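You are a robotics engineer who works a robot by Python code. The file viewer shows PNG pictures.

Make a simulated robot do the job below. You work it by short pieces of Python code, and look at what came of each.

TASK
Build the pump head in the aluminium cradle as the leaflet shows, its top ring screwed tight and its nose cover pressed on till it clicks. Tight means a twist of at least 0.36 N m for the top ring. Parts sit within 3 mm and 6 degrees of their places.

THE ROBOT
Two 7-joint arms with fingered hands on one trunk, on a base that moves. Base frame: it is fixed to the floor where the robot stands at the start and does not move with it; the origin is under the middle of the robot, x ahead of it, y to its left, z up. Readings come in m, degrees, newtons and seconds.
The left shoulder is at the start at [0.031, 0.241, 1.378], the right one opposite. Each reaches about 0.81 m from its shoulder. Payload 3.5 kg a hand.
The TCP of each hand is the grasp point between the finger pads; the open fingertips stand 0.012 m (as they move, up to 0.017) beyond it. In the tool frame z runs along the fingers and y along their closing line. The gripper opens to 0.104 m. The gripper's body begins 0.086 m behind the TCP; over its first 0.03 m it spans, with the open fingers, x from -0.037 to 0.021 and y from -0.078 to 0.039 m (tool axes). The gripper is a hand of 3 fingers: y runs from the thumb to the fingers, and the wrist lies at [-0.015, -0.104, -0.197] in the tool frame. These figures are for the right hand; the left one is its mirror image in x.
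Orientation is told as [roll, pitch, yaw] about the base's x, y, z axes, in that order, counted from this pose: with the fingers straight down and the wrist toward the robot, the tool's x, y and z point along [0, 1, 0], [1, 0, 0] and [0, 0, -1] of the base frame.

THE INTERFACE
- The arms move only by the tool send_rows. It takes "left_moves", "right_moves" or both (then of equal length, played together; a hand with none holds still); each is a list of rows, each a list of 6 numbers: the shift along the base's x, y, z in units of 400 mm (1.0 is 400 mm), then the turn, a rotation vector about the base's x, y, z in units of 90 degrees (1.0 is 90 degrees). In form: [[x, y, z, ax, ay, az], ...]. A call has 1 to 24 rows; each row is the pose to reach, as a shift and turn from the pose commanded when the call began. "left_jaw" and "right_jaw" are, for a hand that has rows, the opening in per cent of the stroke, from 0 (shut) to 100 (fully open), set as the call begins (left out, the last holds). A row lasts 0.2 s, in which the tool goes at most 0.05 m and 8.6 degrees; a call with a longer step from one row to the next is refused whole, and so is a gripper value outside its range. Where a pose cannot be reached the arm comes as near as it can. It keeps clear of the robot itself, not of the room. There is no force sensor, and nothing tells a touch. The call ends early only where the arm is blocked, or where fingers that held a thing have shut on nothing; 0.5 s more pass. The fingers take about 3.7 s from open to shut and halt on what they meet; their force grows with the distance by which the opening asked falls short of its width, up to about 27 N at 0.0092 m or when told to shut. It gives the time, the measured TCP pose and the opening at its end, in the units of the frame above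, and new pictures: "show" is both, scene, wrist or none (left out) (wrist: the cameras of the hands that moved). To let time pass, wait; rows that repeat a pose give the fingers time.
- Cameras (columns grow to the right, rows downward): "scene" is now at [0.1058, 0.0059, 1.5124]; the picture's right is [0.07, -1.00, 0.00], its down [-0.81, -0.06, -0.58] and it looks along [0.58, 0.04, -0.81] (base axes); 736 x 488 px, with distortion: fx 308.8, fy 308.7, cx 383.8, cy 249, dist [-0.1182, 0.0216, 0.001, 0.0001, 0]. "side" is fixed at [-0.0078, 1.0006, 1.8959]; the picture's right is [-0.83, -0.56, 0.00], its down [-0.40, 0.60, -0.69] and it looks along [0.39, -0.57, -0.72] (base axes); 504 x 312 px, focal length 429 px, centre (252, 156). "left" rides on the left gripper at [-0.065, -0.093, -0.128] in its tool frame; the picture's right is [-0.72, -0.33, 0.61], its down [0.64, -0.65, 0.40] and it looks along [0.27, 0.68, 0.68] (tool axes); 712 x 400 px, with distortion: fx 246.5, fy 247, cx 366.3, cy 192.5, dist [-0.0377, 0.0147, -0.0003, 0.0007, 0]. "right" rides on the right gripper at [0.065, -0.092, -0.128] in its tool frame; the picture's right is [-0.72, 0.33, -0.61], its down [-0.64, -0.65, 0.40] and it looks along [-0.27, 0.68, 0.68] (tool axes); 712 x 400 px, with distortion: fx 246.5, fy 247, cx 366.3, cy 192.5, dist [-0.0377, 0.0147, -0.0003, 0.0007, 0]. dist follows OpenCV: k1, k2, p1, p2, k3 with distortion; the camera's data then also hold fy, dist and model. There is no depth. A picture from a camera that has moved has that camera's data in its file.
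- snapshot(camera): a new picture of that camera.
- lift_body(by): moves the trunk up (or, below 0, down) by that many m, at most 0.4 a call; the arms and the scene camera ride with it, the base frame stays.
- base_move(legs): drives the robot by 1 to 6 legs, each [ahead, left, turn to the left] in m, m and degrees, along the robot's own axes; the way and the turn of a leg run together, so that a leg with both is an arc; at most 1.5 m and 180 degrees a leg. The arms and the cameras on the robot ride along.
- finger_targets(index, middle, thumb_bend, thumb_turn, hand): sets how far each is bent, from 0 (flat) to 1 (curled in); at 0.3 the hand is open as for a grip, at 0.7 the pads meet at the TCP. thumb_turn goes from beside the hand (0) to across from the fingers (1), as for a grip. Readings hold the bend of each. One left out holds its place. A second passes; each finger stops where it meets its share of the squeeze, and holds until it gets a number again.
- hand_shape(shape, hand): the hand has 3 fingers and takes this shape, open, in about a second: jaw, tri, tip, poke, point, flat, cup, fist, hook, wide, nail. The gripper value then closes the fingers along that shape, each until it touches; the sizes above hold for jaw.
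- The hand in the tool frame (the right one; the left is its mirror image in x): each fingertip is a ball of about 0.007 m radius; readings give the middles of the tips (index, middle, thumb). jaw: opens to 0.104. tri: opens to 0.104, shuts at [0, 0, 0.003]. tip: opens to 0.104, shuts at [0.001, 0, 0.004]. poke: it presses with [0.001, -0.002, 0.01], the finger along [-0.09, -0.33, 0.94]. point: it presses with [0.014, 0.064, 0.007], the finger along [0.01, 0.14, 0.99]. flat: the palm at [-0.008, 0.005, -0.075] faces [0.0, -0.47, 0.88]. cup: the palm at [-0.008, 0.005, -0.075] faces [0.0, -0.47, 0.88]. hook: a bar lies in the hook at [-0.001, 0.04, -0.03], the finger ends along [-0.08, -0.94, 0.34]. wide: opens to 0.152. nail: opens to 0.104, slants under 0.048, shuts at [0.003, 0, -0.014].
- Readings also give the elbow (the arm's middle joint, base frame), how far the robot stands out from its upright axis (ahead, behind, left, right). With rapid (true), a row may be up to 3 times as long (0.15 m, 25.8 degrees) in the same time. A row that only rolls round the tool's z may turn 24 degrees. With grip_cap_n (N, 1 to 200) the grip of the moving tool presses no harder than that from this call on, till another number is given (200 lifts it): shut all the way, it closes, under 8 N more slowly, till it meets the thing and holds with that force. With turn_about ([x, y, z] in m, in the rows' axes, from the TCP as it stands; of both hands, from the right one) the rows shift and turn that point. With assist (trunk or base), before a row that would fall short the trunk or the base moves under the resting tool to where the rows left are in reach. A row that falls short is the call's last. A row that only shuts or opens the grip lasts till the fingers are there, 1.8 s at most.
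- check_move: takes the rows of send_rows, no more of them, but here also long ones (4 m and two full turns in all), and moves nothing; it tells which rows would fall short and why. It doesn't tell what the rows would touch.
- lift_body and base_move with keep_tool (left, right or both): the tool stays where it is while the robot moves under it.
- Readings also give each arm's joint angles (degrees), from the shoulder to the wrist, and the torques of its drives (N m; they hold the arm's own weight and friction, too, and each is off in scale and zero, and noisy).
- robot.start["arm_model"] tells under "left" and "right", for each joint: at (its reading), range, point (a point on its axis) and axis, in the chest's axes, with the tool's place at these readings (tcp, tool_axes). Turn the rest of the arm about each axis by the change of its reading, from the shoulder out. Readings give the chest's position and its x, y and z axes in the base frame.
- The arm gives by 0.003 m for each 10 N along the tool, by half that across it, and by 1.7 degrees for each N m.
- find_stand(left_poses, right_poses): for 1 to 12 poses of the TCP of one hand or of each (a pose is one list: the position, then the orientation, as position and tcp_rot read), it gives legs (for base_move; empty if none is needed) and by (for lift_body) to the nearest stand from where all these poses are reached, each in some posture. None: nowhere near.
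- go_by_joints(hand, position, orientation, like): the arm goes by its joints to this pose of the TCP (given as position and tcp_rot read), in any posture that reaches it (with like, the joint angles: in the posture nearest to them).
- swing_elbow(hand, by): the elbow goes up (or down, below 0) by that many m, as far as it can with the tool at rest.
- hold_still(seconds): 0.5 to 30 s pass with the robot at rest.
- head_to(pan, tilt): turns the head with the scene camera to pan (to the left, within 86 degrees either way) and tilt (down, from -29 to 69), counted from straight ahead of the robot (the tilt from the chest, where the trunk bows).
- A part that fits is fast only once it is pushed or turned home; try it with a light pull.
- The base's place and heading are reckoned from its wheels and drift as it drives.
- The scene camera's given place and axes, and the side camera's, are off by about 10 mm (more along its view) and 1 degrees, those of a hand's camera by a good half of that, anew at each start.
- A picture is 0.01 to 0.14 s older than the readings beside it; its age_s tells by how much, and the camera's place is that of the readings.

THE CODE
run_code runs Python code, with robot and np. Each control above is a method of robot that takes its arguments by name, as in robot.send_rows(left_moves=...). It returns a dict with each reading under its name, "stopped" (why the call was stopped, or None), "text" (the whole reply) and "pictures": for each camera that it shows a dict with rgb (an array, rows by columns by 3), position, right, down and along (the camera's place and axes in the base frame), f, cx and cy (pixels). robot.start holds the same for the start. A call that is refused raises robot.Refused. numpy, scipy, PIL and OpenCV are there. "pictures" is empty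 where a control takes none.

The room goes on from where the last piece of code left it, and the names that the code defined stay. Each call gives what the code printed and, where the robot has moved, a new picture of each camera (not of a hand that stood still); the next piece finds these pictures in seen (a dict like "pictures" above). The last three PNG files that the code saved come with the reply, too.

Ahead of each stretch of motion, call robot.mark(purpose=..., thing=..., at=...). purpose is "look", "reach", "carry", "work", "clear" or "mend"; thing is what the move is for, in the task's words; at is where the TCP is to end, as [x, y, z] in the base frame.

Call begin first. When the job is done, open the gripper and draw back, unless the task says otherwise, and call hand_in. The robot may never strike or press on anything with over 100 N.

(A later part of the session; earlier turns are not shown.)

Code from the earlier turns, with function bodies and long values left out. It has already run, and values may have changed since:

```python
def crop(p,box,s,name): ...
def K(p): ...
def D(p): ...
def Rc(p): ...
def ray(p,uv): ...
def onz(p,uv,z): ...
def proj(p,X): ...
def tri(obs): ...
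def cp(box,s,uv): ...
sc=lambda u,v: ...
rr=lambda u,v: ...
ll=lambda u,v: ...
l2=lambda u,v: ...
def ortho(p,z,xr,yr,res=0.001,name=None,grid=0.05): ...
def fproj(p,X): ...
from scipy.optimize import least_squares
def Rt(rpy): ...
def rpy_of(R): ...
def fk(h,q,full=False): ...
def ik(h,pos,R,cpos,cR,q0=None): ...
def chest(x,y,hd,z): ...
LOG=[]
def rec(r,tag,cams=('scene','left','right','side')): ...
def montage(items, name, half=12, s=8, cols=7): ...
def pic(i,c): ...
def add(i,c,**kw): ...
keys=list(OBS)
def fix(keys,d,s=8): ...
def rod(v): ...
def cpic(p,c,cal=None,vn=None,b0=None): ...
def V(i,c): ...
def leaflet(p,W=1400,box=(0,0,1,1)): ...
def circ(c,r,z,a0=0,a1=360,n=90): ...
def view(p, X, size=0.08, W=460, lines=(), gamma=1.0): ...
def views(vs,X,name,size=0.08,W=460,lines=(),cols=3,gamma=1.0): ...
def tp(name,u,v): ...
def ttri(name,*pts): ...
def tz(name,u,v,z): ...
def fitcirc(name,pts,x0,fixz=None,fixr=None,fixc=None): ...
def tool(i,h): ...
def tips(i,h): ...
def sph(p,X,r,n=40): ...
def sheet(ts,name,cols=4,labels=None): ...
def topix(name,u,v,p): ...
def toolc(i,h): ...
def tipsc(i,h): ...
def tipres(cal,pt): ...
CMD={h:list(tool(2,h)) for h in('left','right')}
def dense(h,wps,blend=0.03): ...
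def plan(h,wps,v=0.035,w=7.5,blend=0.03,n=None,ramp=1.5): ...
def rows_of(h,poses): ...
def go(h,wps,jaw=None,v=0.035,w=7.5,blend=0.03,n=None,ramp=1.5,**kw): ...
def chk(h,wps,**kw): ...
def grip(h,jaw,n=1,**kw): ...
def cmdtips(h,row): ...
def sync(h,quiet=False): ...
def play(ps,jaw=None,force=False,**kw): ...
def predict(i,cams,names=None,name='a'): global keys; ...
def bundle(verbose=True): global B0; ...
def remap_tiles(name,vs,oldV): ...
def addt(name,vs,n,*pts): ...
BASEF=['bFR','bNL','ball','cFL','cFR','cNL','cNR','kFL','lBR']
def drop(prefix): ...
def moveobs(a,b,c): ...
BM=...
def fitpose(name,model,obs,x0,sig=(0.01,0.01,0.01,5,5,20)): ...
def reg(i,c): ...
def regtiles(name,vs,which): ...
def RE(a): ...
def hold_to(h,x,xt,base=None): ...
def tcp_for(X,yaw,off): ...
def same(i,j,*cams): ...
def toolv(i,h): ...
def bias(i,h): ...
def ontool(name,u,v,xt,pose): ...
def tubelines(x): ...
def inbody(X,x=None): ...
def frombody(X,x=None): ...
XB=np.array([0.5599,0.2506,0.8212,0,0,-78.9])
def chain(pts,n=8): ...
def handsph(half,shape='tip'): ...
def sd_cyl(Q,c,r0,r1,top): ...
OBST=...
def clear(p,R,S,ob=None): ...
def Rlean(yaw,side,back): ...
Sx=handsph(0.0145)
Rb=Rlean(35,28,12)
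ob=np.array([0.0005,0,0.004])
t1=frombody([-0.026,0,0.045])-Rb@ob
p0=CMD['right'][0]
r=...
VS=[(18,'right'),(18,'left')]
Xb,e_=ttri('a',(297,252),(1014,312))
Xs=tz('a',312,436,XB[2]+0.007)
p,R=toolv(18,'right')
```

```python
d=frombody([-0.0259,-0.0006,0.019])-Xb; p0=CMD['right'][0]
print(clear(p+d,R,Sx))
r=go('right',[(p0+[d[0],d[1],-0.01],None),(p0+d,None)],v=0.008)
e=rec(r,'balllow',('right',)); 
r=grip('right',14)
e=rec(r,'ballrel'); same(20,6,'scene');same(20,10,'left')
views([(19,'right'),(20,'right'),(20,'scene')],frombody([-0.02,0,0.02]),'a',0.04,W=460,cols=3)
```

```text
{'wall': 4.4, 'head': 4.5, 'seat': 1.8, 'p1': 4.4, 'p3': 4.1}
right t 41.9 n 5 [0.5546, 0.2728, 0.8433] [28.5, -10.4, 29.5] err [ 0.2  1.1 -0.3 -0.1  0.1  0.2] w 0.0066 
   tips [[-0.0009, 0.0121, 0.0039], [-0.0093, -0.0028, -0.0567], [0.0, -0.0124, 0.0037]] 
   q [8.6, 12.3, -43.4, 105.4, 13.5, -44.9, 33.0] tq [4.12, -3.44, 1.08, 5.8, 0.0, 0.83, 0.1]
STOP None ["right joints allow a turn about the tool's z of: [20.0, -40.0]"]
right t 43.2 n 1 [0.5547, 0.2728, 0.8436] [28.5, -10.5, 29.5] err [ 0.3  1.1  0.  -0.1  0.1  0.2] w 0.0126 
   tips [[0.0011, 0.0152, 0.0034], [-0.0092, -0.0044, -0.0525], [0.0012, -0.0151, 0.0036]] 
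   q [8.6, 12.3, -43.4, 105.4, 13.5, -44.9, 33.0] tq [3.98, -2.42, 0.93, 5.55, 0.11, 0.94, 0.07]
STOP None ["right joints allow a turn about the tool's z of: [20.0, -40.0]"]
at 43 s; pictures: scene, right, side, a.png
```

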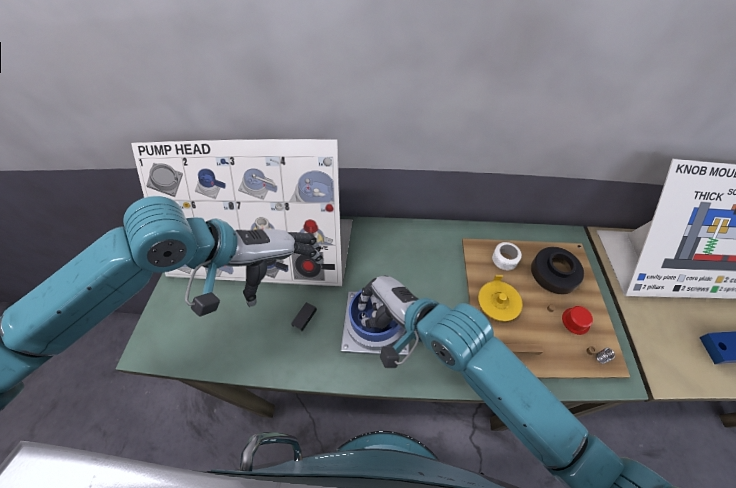

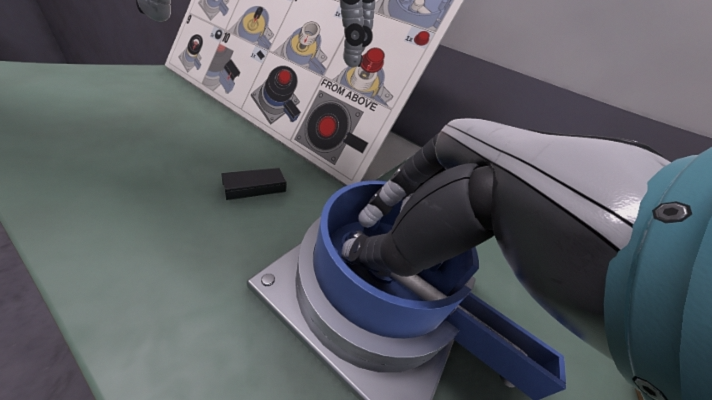

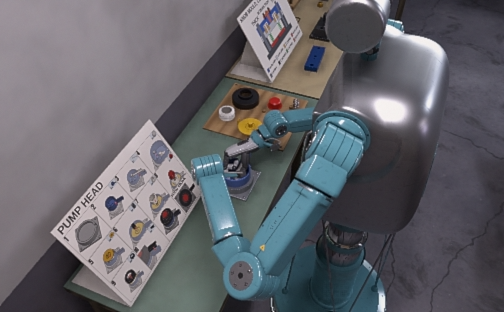

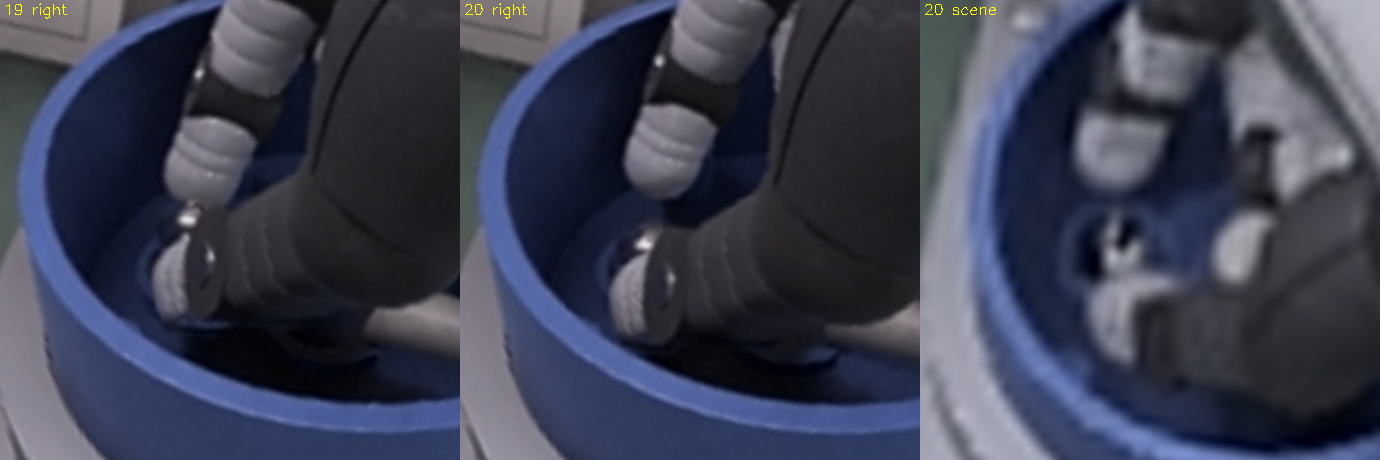

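```python
BASEF.remove('ball')
VS=[(3,'left'),(8,'left'),(6,'right'),(1,'right'),(20,'scene'),(0,'right')]
views(VS,[0.665,0.016,0.825],'a',0.06)
```

```text
at 43 s; pictures: a.png
```

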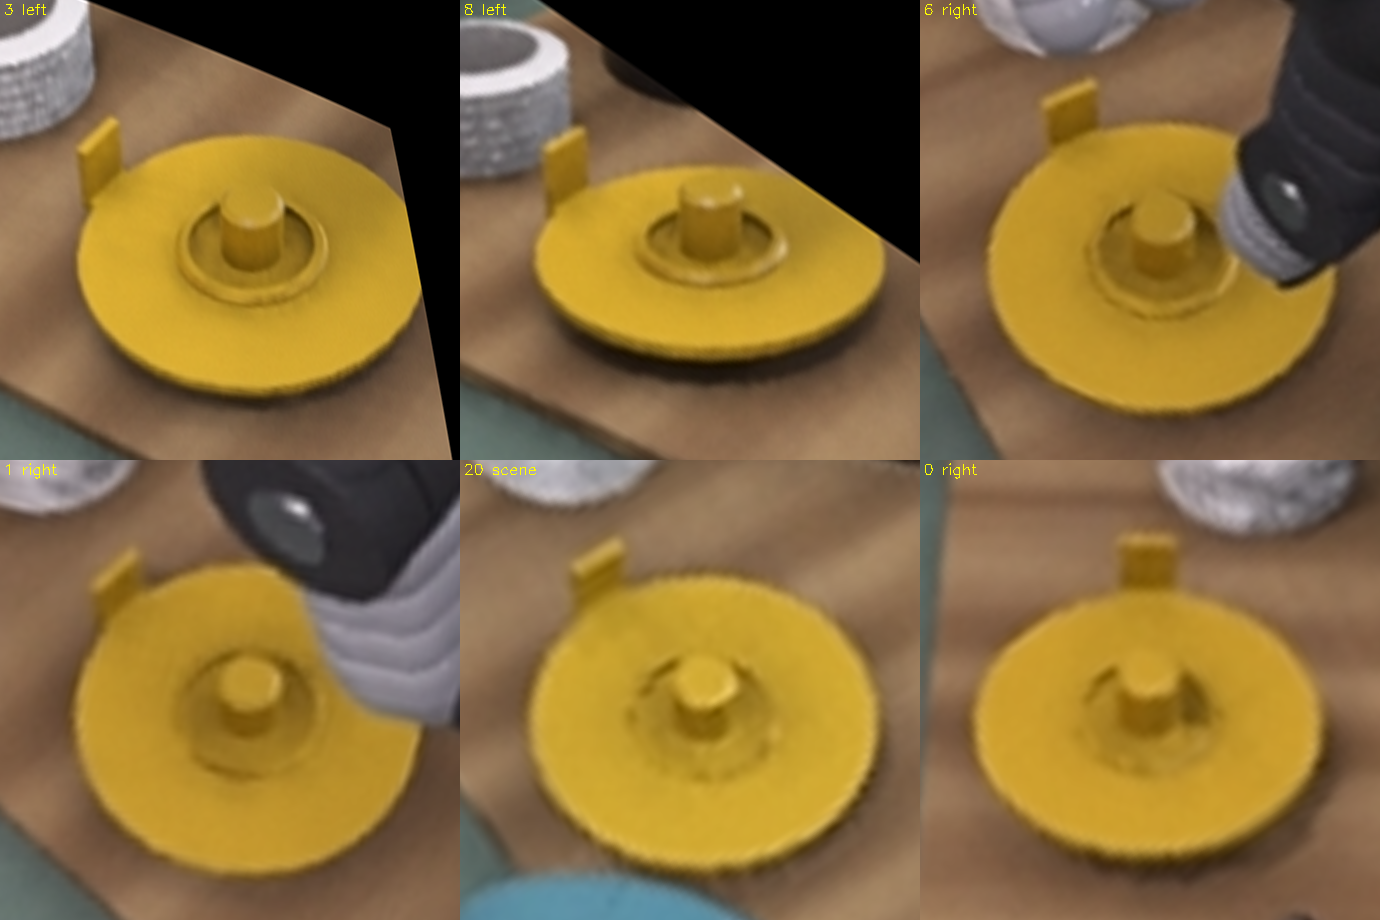

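```python
YP,e_=ttri('a',(252,203),(711,191),(1163,216),(249,684),(706,683),(1149,672));print('pin top',YP,e_)
print('pin',*fitcirc('a',[(219,203),(285,203),(678,191),(744,191),(1130,216),(1196,216),(252,226),(711,208),(1163,244),(1163,189)],[0.66,0.016,0.84,0.008]))
YD,e_=fitcirc('a',[(78,262),(250,135),(250,391),(534,255),(711,166),(711,349),(886,258),(987,262),(1162,122),(1162,408),(75,718),(249,563),(249,873),(529,718),(705,572),(880,718),(705,867),(973,722),(1323,722)],[0.66,0.016,0.82,0.045]);print('disc',YD,e_)
print('ring',*fitcirc('a',[(179,247),(328,247),(637,246),(787,246),(1087,255),(1238,255),(253,302),(711,283),(1163,314)],[0.66,0.016,0.82,0.018]))
a,e1=ttri('a',(81,148),(545,147),(1043,98),(93,580),(571,567),(1120,538));b,e2=ttri('a',(115,118),(582,127),(1095,80),(136,549),(622,540),(1175,538));print(a,e1,b,e2)
m=(a+b)/2-[YD[0],YD[1],0];print(np.degrees(np.arctan2(m[1],m[0])),np.hypot(m[0],m[1]),np.linalg.norm(a-b))
print('edge bottom',*fitcirc('a',[(711,360),(250,398)],YD,fixc=YD[:2],fixr=YD[3]))
```

```text
pin top [0.6579 0.015  0.8388] [0.0002, 0.0002, 0.0005, 0.0003, 0.001, 0.0006]
pin [0.6587 0.0146 0.8382 0.0084] [-0.2 -0.  -0.1  0.1 -0.  -0.2  0.1  0.1  0.   0.3]
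disc [0.6582 0.015  0.822  0.0454] [-0.4 -0.9  1.   0.2  0.4 -0.2 -0.2  0.  -0.1 -0.8 -0.3  0.  -0.3  0.2  0.6  0.5  0.3  0.  -0. ]
ring [0.6578 0.0149 0.8237 0.0194] [-0.3  0.1 -0.   0.   0.3  0.   0.5  0.  -0.6]
[0.7041 0.0318 0.8404] [0.0007, 0.0001, 0.0004, 0.0012, 0.0006, 0.0005] [0.706  0.017  0.8406] [0.0006, 0.0003, 0.0002, 0.0005, 0.0003, 0.0005]
11.370891359812775 0.047798607818480436 0.014865900267760086
edge bottom [0.6582 0.015  0.8188 0.0454] [-0.4  0.7  0.  -0.   0. ]
at 43 s; pictures: none, as the robot has not moved
```

```python
p0=CMD['right'][0]
robot.mark(purpose='clear',thing='steel ball',at=[0.565,0.235,0.905])
r=go('right',[(p0+[0,-0.001,0.035],None),([0.565,0.235,0.905],Rlean(42,16,6))],v=0.022,blend=0.02)
ty=tcp_for([YD[0],YD[1],0.837],115,[-0.002,0.001,0])
robot.mark(purpose='reach',thing='yellow disc',at=ty.tolist())
chk('right',[(ty+[-0.005,0.015,0.055],115),(ty+[0,0,0.02],115),(ty,115)],v=0.028)
r=robot.hand_shape(shape='jaw',hand='right'); cur=r
r=go('right',[(ty+[-0.005,0.015,0.055],115),(ty+[0,0,0.02],115)],jaw=26,v=0.028)
e=rec(r,'overdisc'); same(21,6,'scene');same(21,10,'left')
predict(-1,['right'],BASEF,name='b')
VS=[(21,'right'),(21,'scene')]
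def tipl(i,h,c):
    p,R=toolv(i,h); return [sph(V(i,c),t,0.007) for t in p+np.array(LOG[i][h+'_fingertips'])@R.T]
sheet([view(V(21,'right'),YP,0.06,460,[circ(YD,0.008,0.8385,n=30),circ(YD,0.045,0.822)]),view(V(21,'scene'),YP,0.06,460,[circ(YD,0.008,0.8385,n=30)]+tipl(21,'right','scene')),view(V(21,'scene'),frombody([0,0,0.01]),0.06,460)],'a',3)
```

```text
right t 44.9 n 6 [0.5646, 0.2361, 0.9049] [16.0, -5.8, 40.6] err [-0.4  1.1 -0.1 -0.  -0.1  0.3] w 0.0123 
   tips [[0.0011, 0.0152, 0.0034], [-0.0081, -0.0046, -0.0465], [0.0012, -0.0151, 0.0036]] 
   q [19.8, 17.0, -44.8, 117.5, 20.9, -69.2, 27.7] tq [4.68, -0.94, 1.87, 5.22, 0.01, 0.76, 0.15]
STOP None ["right joints allow a turn about the tool's z of: [50.0, -210.0]"]
14 every row is in reach
right fingertips at the last pose, as now bent (base frame): [[0.65, 0.027, 0.833], [0.666, 0.013, 0.884], [0.662, -0.001, 0.833]]
right t 48.9 n 13 [0.6575, 0.0134, 0.858] [0.3, 0.2, 115.4] err [ 0.7  0.2  1.  -0.3  0.2  0.4] w 0.0281 
   tips [[0.0071, 0.0202, 0.0036], [-0.0106, 0.0204, 0.0038], [-0.0001, -0.021, 0.0034]] 
   q [43.1, 39.6, -47.0, 79.6, 89.4, -81.2, -82.8] tq [7.41, 5.82, 3.5, 3.71, 0.71, 0.12, 0.15]
STOP None ["right joints allow a turn about the tool's z of: [190.0, -120.0]"]
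at 49 s; pictures: scene, right, side, b.png, a.png
```

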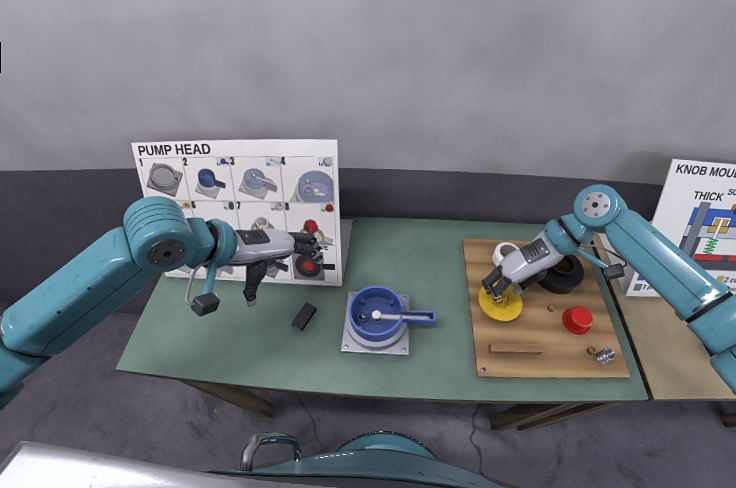

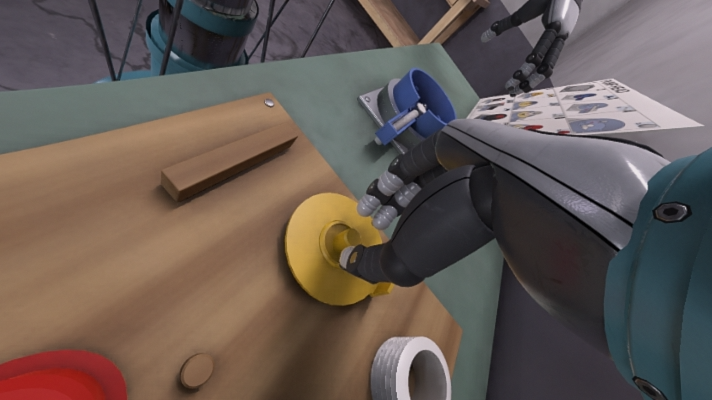

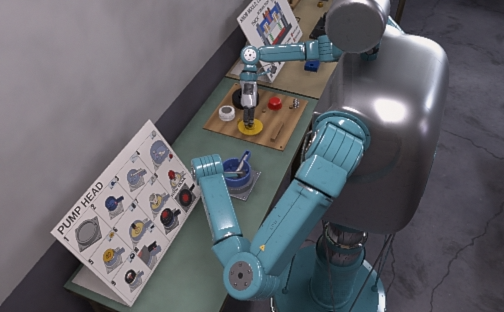

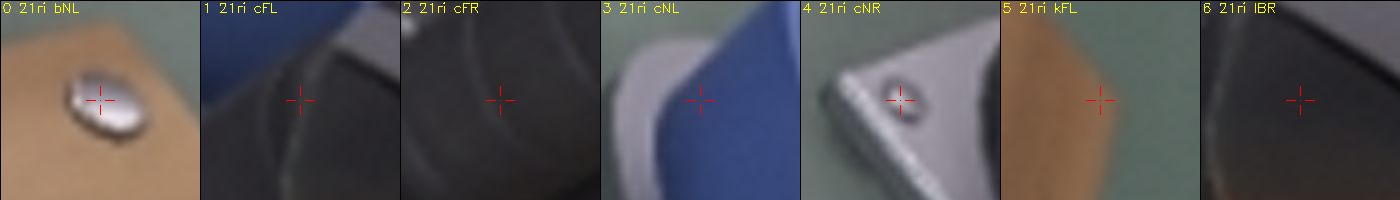

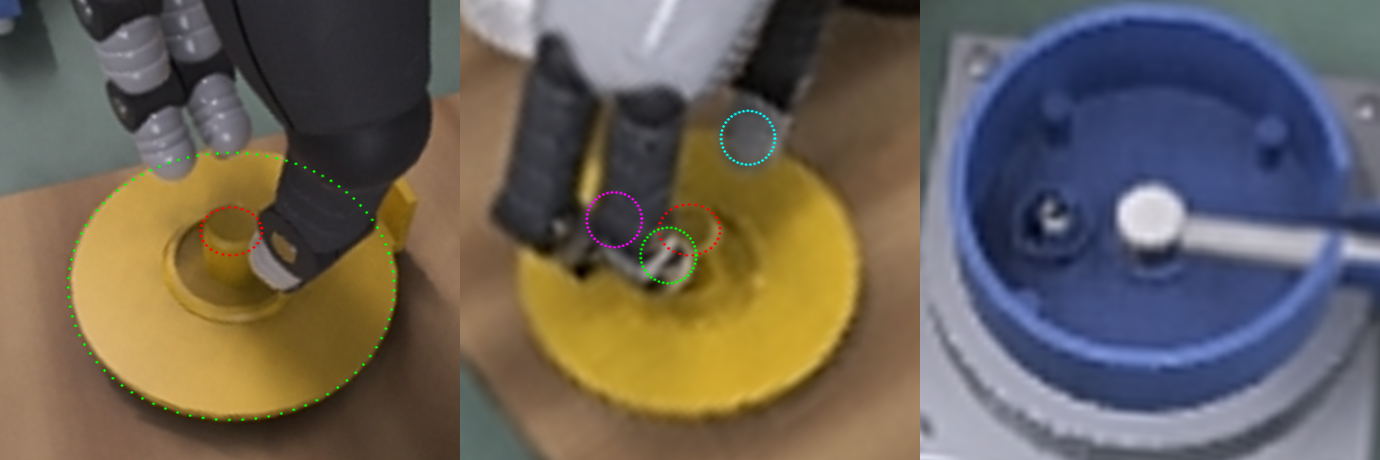

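```python
print('ball',inbody(tz('a',1052,217,XB[2]+0.0085)))
fix(keys,{0:(6,6),1:None,2:None,3:None,4:(3,0),5:(19,-2),6:None}); reg(21,'right'); b=bias(21,'right')
r=go('right',[(ty-np.array([0.0005,-0.0002,0]),115)],v=0.012,jaw=23)
r=grip('right',0,grip_cap_n=10)
e=rec(r,'discgrip'); same(22,6,'scene');same(22,10,'left')
views([(22,'right'),(22,'scene')],YP,'a',0.06,W=560,cols=2,lines=[circ(YD,0.008,0.8385,n=30),circ(YD,0.045,0.822)])
```

```text
ball [-0.0259  0.0008  0.0085]
reg 21 right [-0.5 -0.3 -0.7] [ 0.01 -0.1   0.31] [ 0.  -0.1  0.2  0.  -0.3  0.1]
seen-cmd right [ 1.51 -1.4  -0.46 -0.25  0.44  0.24]
right t 49.9 n 4 [0.656, 0.013, 0.8367] [0.3, 0.3, 115.4] err [-0.3 -0.4 -0.3 -0.4  0.1  0.4] w 0.0223 
   tips [[0.0063, 0.0191, 0.0033], [-0.0107, 0.019, 0.0041], [0.0003, -0.0188, 0.0036]] 
   q [42.2, 38.1, -47.5, 76.6, 88.4, -79.7, -85.2] tq [7.41, 4.84, 3.64, 3.42, 0.77, 0.07, 0.09]
STOP None ["right joints allow a turn about the tool's z of: [200.0, -110.0]"]
right t 51.5 n 1 [0.656, 0.013, 0.8368] [0.2, 0.2, 115.2] err [-0.3 -0.4 -0.2 -0.3  0.1  0.2] w 0.0105 
   tips [[0.0056, 0.0118, 0.0044], [-0.011, 0.0105, 0.0039], [0.0004, -0.0134, 0.0039]] 
   q [42.2, 38.1, -47.5, 76.6, 88.4, -79.7, -85.1] tq [7.38, 4.49, 3.52, 3.27, 0.85, 0.01, 0.08]
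STOP None ["right joints allow a turn about the tool's z of: [200.0, -110.0]"]
at 51 s; pictures: scene, right, side, a.png
```

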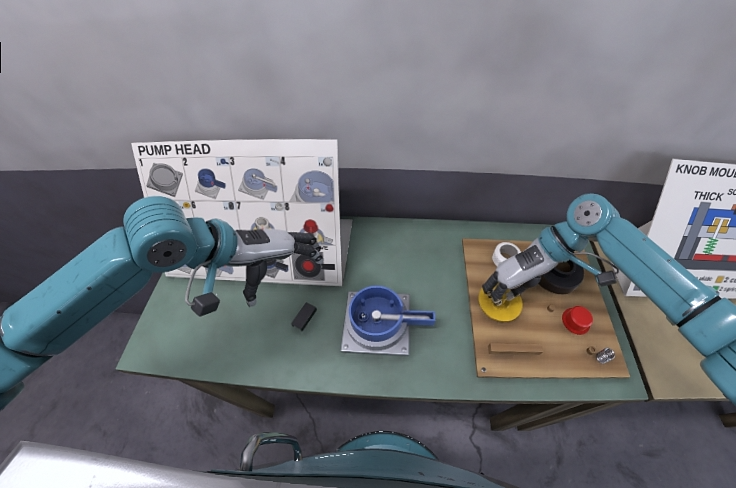

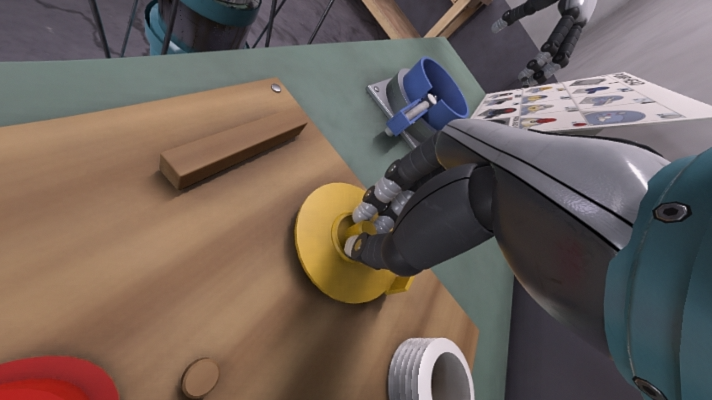

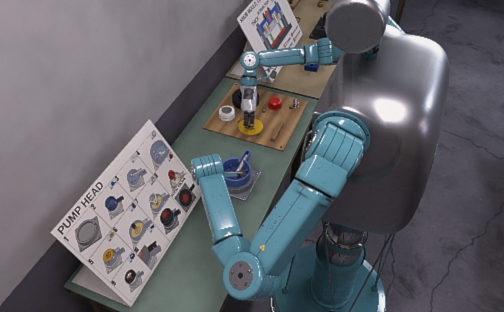

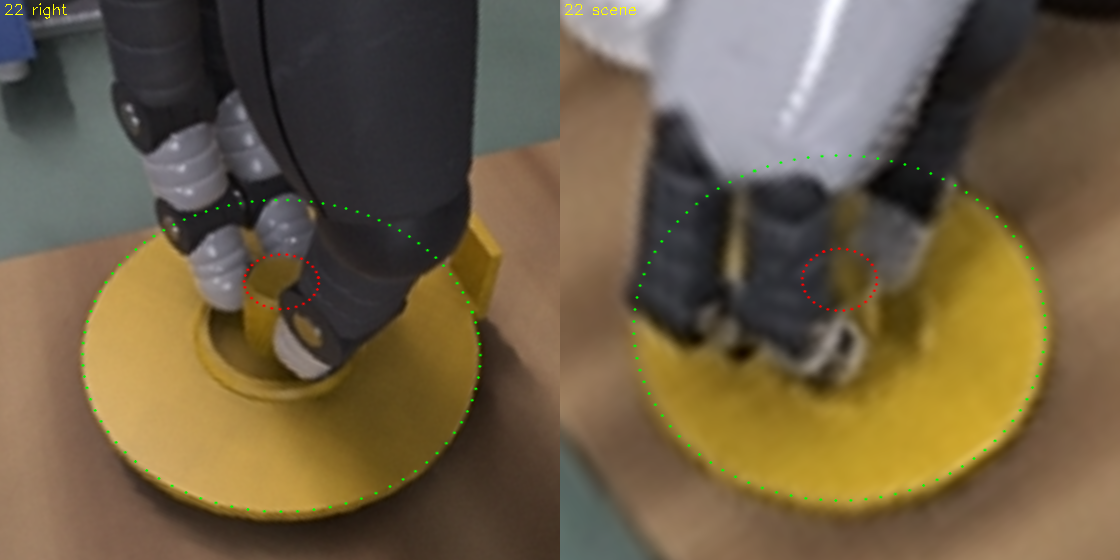

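```python
yaw=115-90.3
t1=tcp_for([XB[0],XB[1],0.888],yaw,[-0.002,0.001,0])-[0.0005,0,0]
robot.mark(purpose='carry',thing='yellow disc',at=[float(t1[0]),float(t1[1]),0.859])
p0=CMD['right'][0]
r=go('right',[(p0+[0,0,0.025],115),(p0+[-0.01,0.02,0.075],108),(t1+[0.003,-0.008,0.025],yaw),(t1,yaw)],v=0.028,blend=0.03,ramp=2)
e=rec(r,'discover'); same(23,6,'scene');same(23,10,'left')
predict(-1,['right'],['cNL','cNR','lBR'],name='b')
VS=[(23,'right'),(23,'left')]
views(VS,frombody([0.005,0,0.045]),'a',0.065,W=700,cols=2)
```

```text
right t 55.3 n 17 [0.5567, 0.2525, 0.8879] [0.0, 0.0, 25.1] err [-1.   0.5 -0.1  0.   0.   0.4] w 0.0091 
   tips [[0.0056, 0.0118, 0.0044], [-0.0111, 0.0095, 0.0039], [0.0004, -0.0134, 0.0039]] 
   q [26.6, 5.9, -60.1, 110.9, -4.8, -91.1, 47.0] tq [5.56, -4.36, 1.87, 4.57, -0.47, 0.64, 0.04]
STOP None ["right joints allow a turn about the tool's z of: [30.0, -230.0]"]
at 55 s; pictures: scene, right, side, b.png, a.png
```

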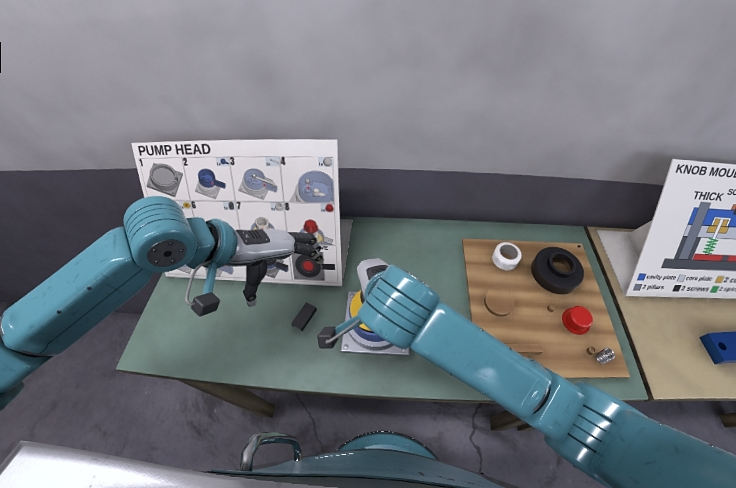

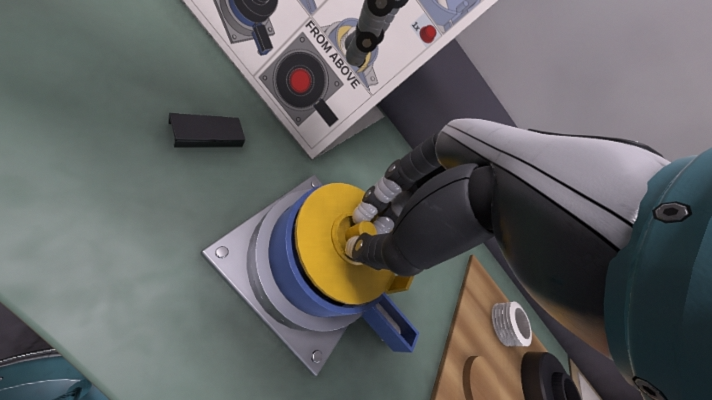

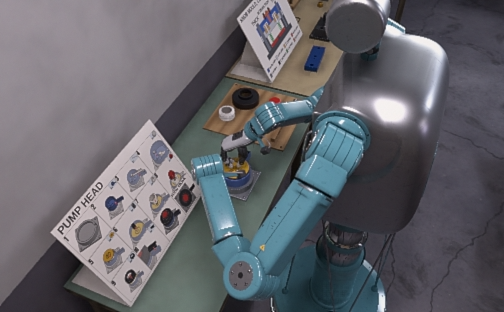

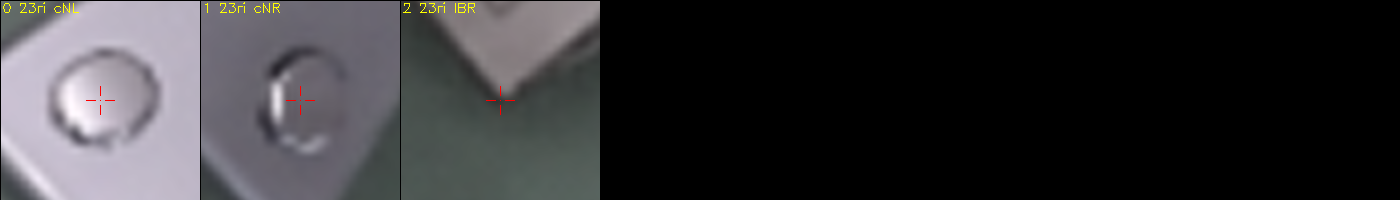

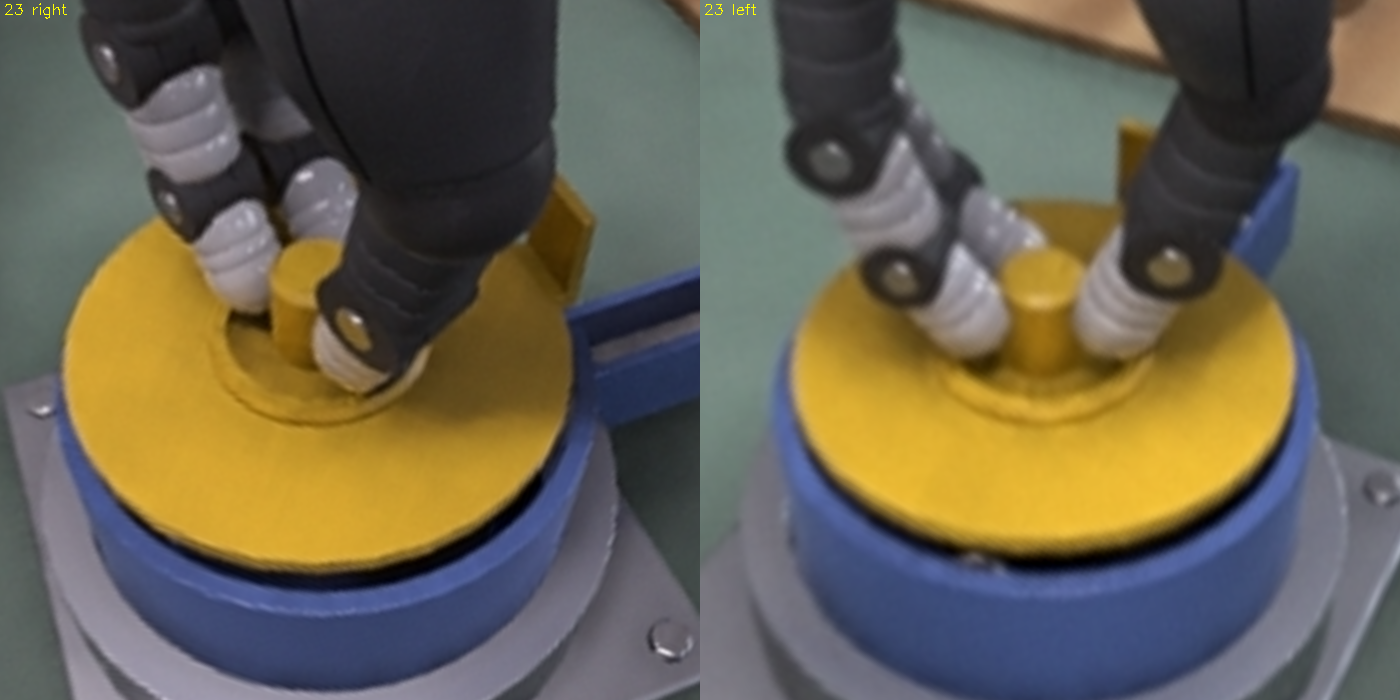

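```python
def fitmodel(name,x0,pts=(),circs=(),sig=(0.01,0.01,0.01,5,5,20),sils=()):
    rp=[(np.array(m),)+ray(*tp(name,*uv)) for m,uvs in pts for uv in uvs]
    rc=[(r_,w)+ray(*tp(name,*uv)) for r_,w,uvs in circs for uv in uvs]; x0=np.array(x0,float)
    rs=[(r_,)+ray(*tp(name,*uv)) for r_,uvs in sils for uv in uvs]
    def f(x):
        R=RE(x[3:]); out=[]
        for r_,w,o,d in rc:
            o=(o-x[:3])@R; d=d@R; Q=o+d*(w-o[2])/d[2]; out.append(np.hypot(Q[0],Q[1])-r_)
        for r_,o,d in rs:
            n=np.cross(d,R[:,2]); out.append(abs((o-x[:3])@n)/np.linalg.norm(n)-r_)
        for m,o,d in rp: out+=list(np.cross(x[:3]+R@m-o,d))
        return np.r_[np.array(out)/0.0004,(x-x0)/np.array(sig)]
    s=least_squares(f,x0,x_scale=[.001]*3+[1]*3); return s.x,(s.fun[:-6]*0.4).round(1)
fix(keys,{0:(5,-2),1:(3,2),2:(3,0)})
regtiles('a',VS,[(23,'right')]); bias(23,'right')
xd,e_=fitmodel('a',[XB[0],XB[1],0.873,0,0,-78.9],pts=[((0,0,0.0165),[(1043,276),(317,273)]),((0.049,-0.0075,0.0185),[(597,217)]),((0.048,0.0075,0.0185),[(1121,121)]),((0.049,-0.0075,-0.003),[(578,304)])],
  circs=[(0.0452,0,[(63,375),(100,270),(150,222),(110,482),(318,562),(500,500),(572,380),(790,365),(830,281),(1060,199),(1250,270),(1296,365),(850,478),(1043,541),(1230,482)])]);print(xd,e_)
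xr,e_=fitmodel('a',XB,circs=[(0.0498,0.0425,[(318,615),(150,565),(480,565),(585,450),(53,400),(771,380),(1314,380),(1043,593),(880,555),(1230,530)]),(0.0465,0.0425,[(318,588),(480,543),(1043,572),(900,545),(1230,507)])],sig=(0.003,0.003,0.0005,.1,.1,.1));print(xr,e_)
print(inbody(xd[:3],xr))
print(fitpose('a',BM,{'nn':[(1299,163)]},xr,(1e-4,1e-4,1e-4,.1,.1,3)))
```

```text
reg 23 right [-0.2  0.1 -0.3] [ 0.04 -0.03 -0.04] [-0.1  0.2  0.  -0.2  0.1  0. ]
seen-cmd right [-0.41 -0.34 -0.25  0.04  0.08  0.36]
[  0.5579   0.2518   0.873   -1.5906   1.2068 -77.5348] [-0.3  0.1  0.7 -0.7 -1.1 -1.2 -0.6 -0.5 -0.8 -0.  -0.1  0.4 -0.5  1.   0.8 -0.2  0.5 -0.6  0.1 -0.4  0.1  0.1 -0.4  0.3  0.4  0.5 -0.3 -0.2 -0.1 -0.1]
[  0.5599   0.2506   0.8218  -0.0524  -0.0445 -78.9   ] [ 0.4  0.1 -1.  -0.2  0.1 -1.1  1.3  0.9  0.  -0.1 -0.9 -0.8 -0.1 -0.1 -0.2]
[-0.0016 -0.0018  0.0512]
(array([  0.5599,   0.2506,   0.8218,  -0.0494,  -0.0088, -79.1406]), array([0.4]))
at 55 s; pictures: none, as the robot has not moved
```

```python
XB[5]=-79.0
w1=hold_to('right',xd,[XB[0],XB[1],0.870,0,0,-79]); w2=hold_to('right',xd,[XB[0],XB[1],0.8442,0,0,-79])
robot.mark(purpose='carry',thing='yellow disc',at=w2[0].tolist())
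r=go('right',[w1,w2],v=0.006,w=1.5,blend=0.001)
e=rec(r,'discin'); same(24,6,'scene');same(24,10,'left')
VS=[(24,'right'),(24,'left')]
views(VS,frombody([0.005,0,0.03]),'a',0.065,W=700,cols=2,lines=[circ(XB,0.008,0.8442+0.0165,n=30),circ(XB,0.045,0.8442)])
```

```text
right t 57.3 n 8 [0.5589, 0.251, 0.8593] [-1.8, -1.3, 23.7] err [-0.3 -0.   0.1 -0.3 -0.1  0.5] w 0.009 
   tips [[0.0056, 0.0118, 0.0044], [-0.0111, 0.0095, 0.0039], [-0.0006, -0.0129, 0.0027]] 
   q [25.6, 6.6, -63.0, 106.6, -8.9, -86.8, 50.4] tq [4.67, -5.47, 1.56, 4.57, -0.36, 0.37, 0.03]
STOP None ["right joints allow a turn about the tool's z of: [30.0, -220.0]"]
at 58 s; pictures: scene, right, side, a.png
```

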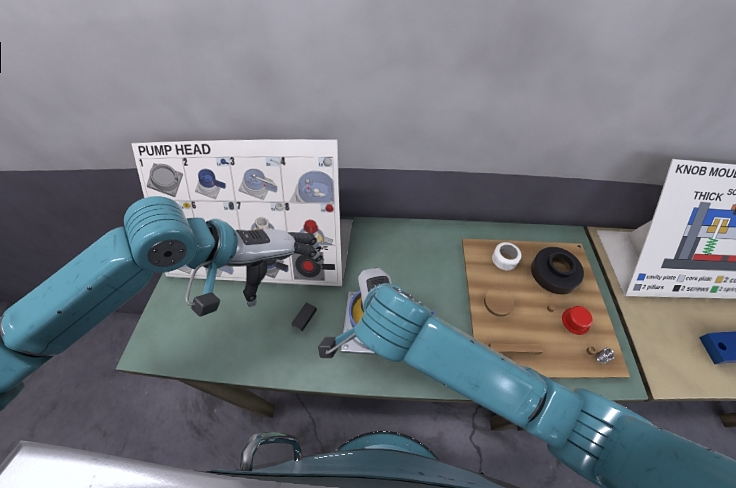

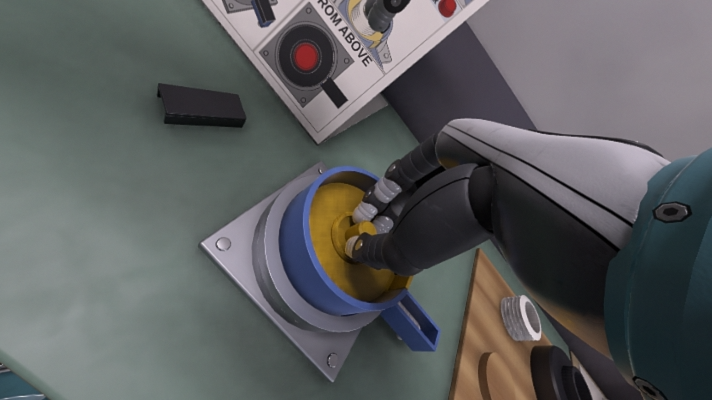

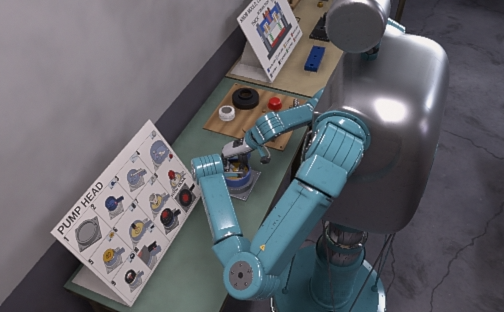

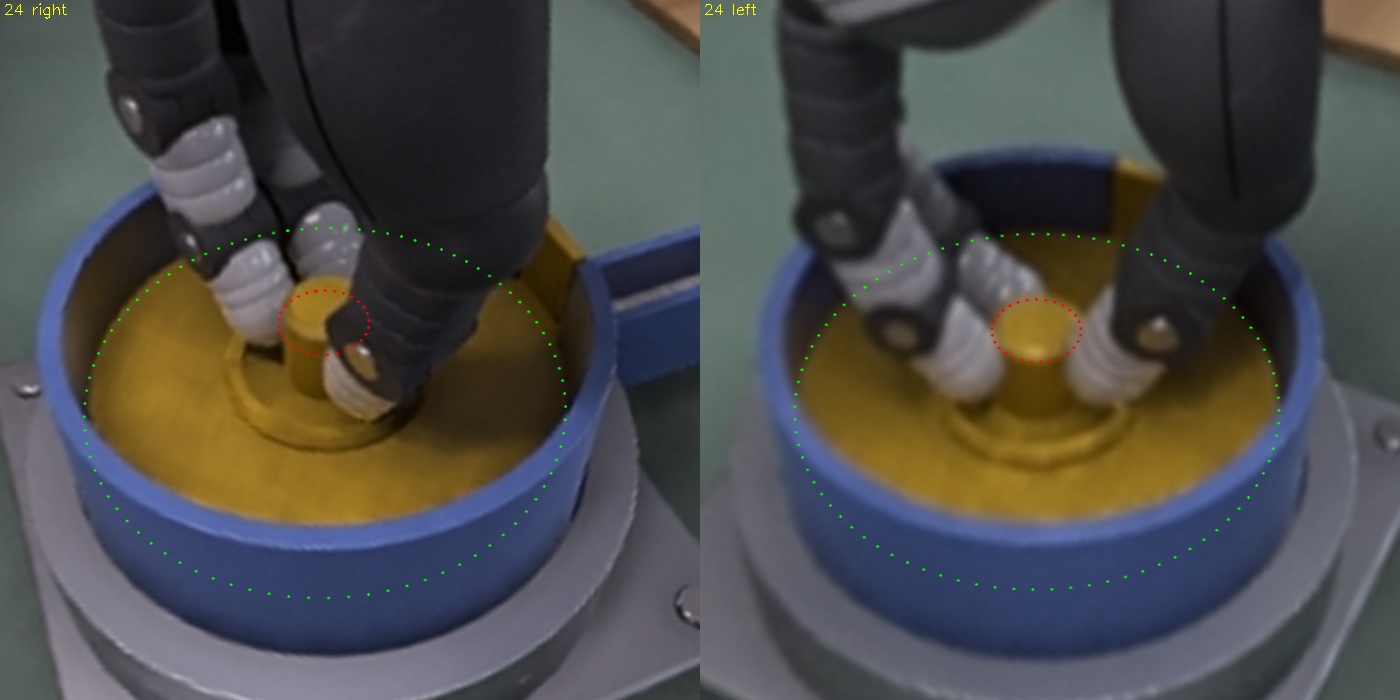

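```python
VS=[(0,'left'),(0,'right'),(6,'right'),(24,'scene'),(0,'scene'),(24,'side')]
same(24,2,'side')
views(VS,[0.585,-0.2,0.825],'a',0.035)
VSb=[(4,'left'),(14,'right'),(22,'right'),(23,'right'),(24,'scene'),(3,'left')]
views(VSb,[0.768,0.008,0.825],'b',0.04)
VSc=[(0,'left'),(10,'right'),(11,'right'),(6,'right'),(24,'scene'),(2,'right')]
views(VSc,[0.652,-0.145,0.825],'c',0.04)
```

```text
at 58 s; pictures: a.png, b.png, c.png
```

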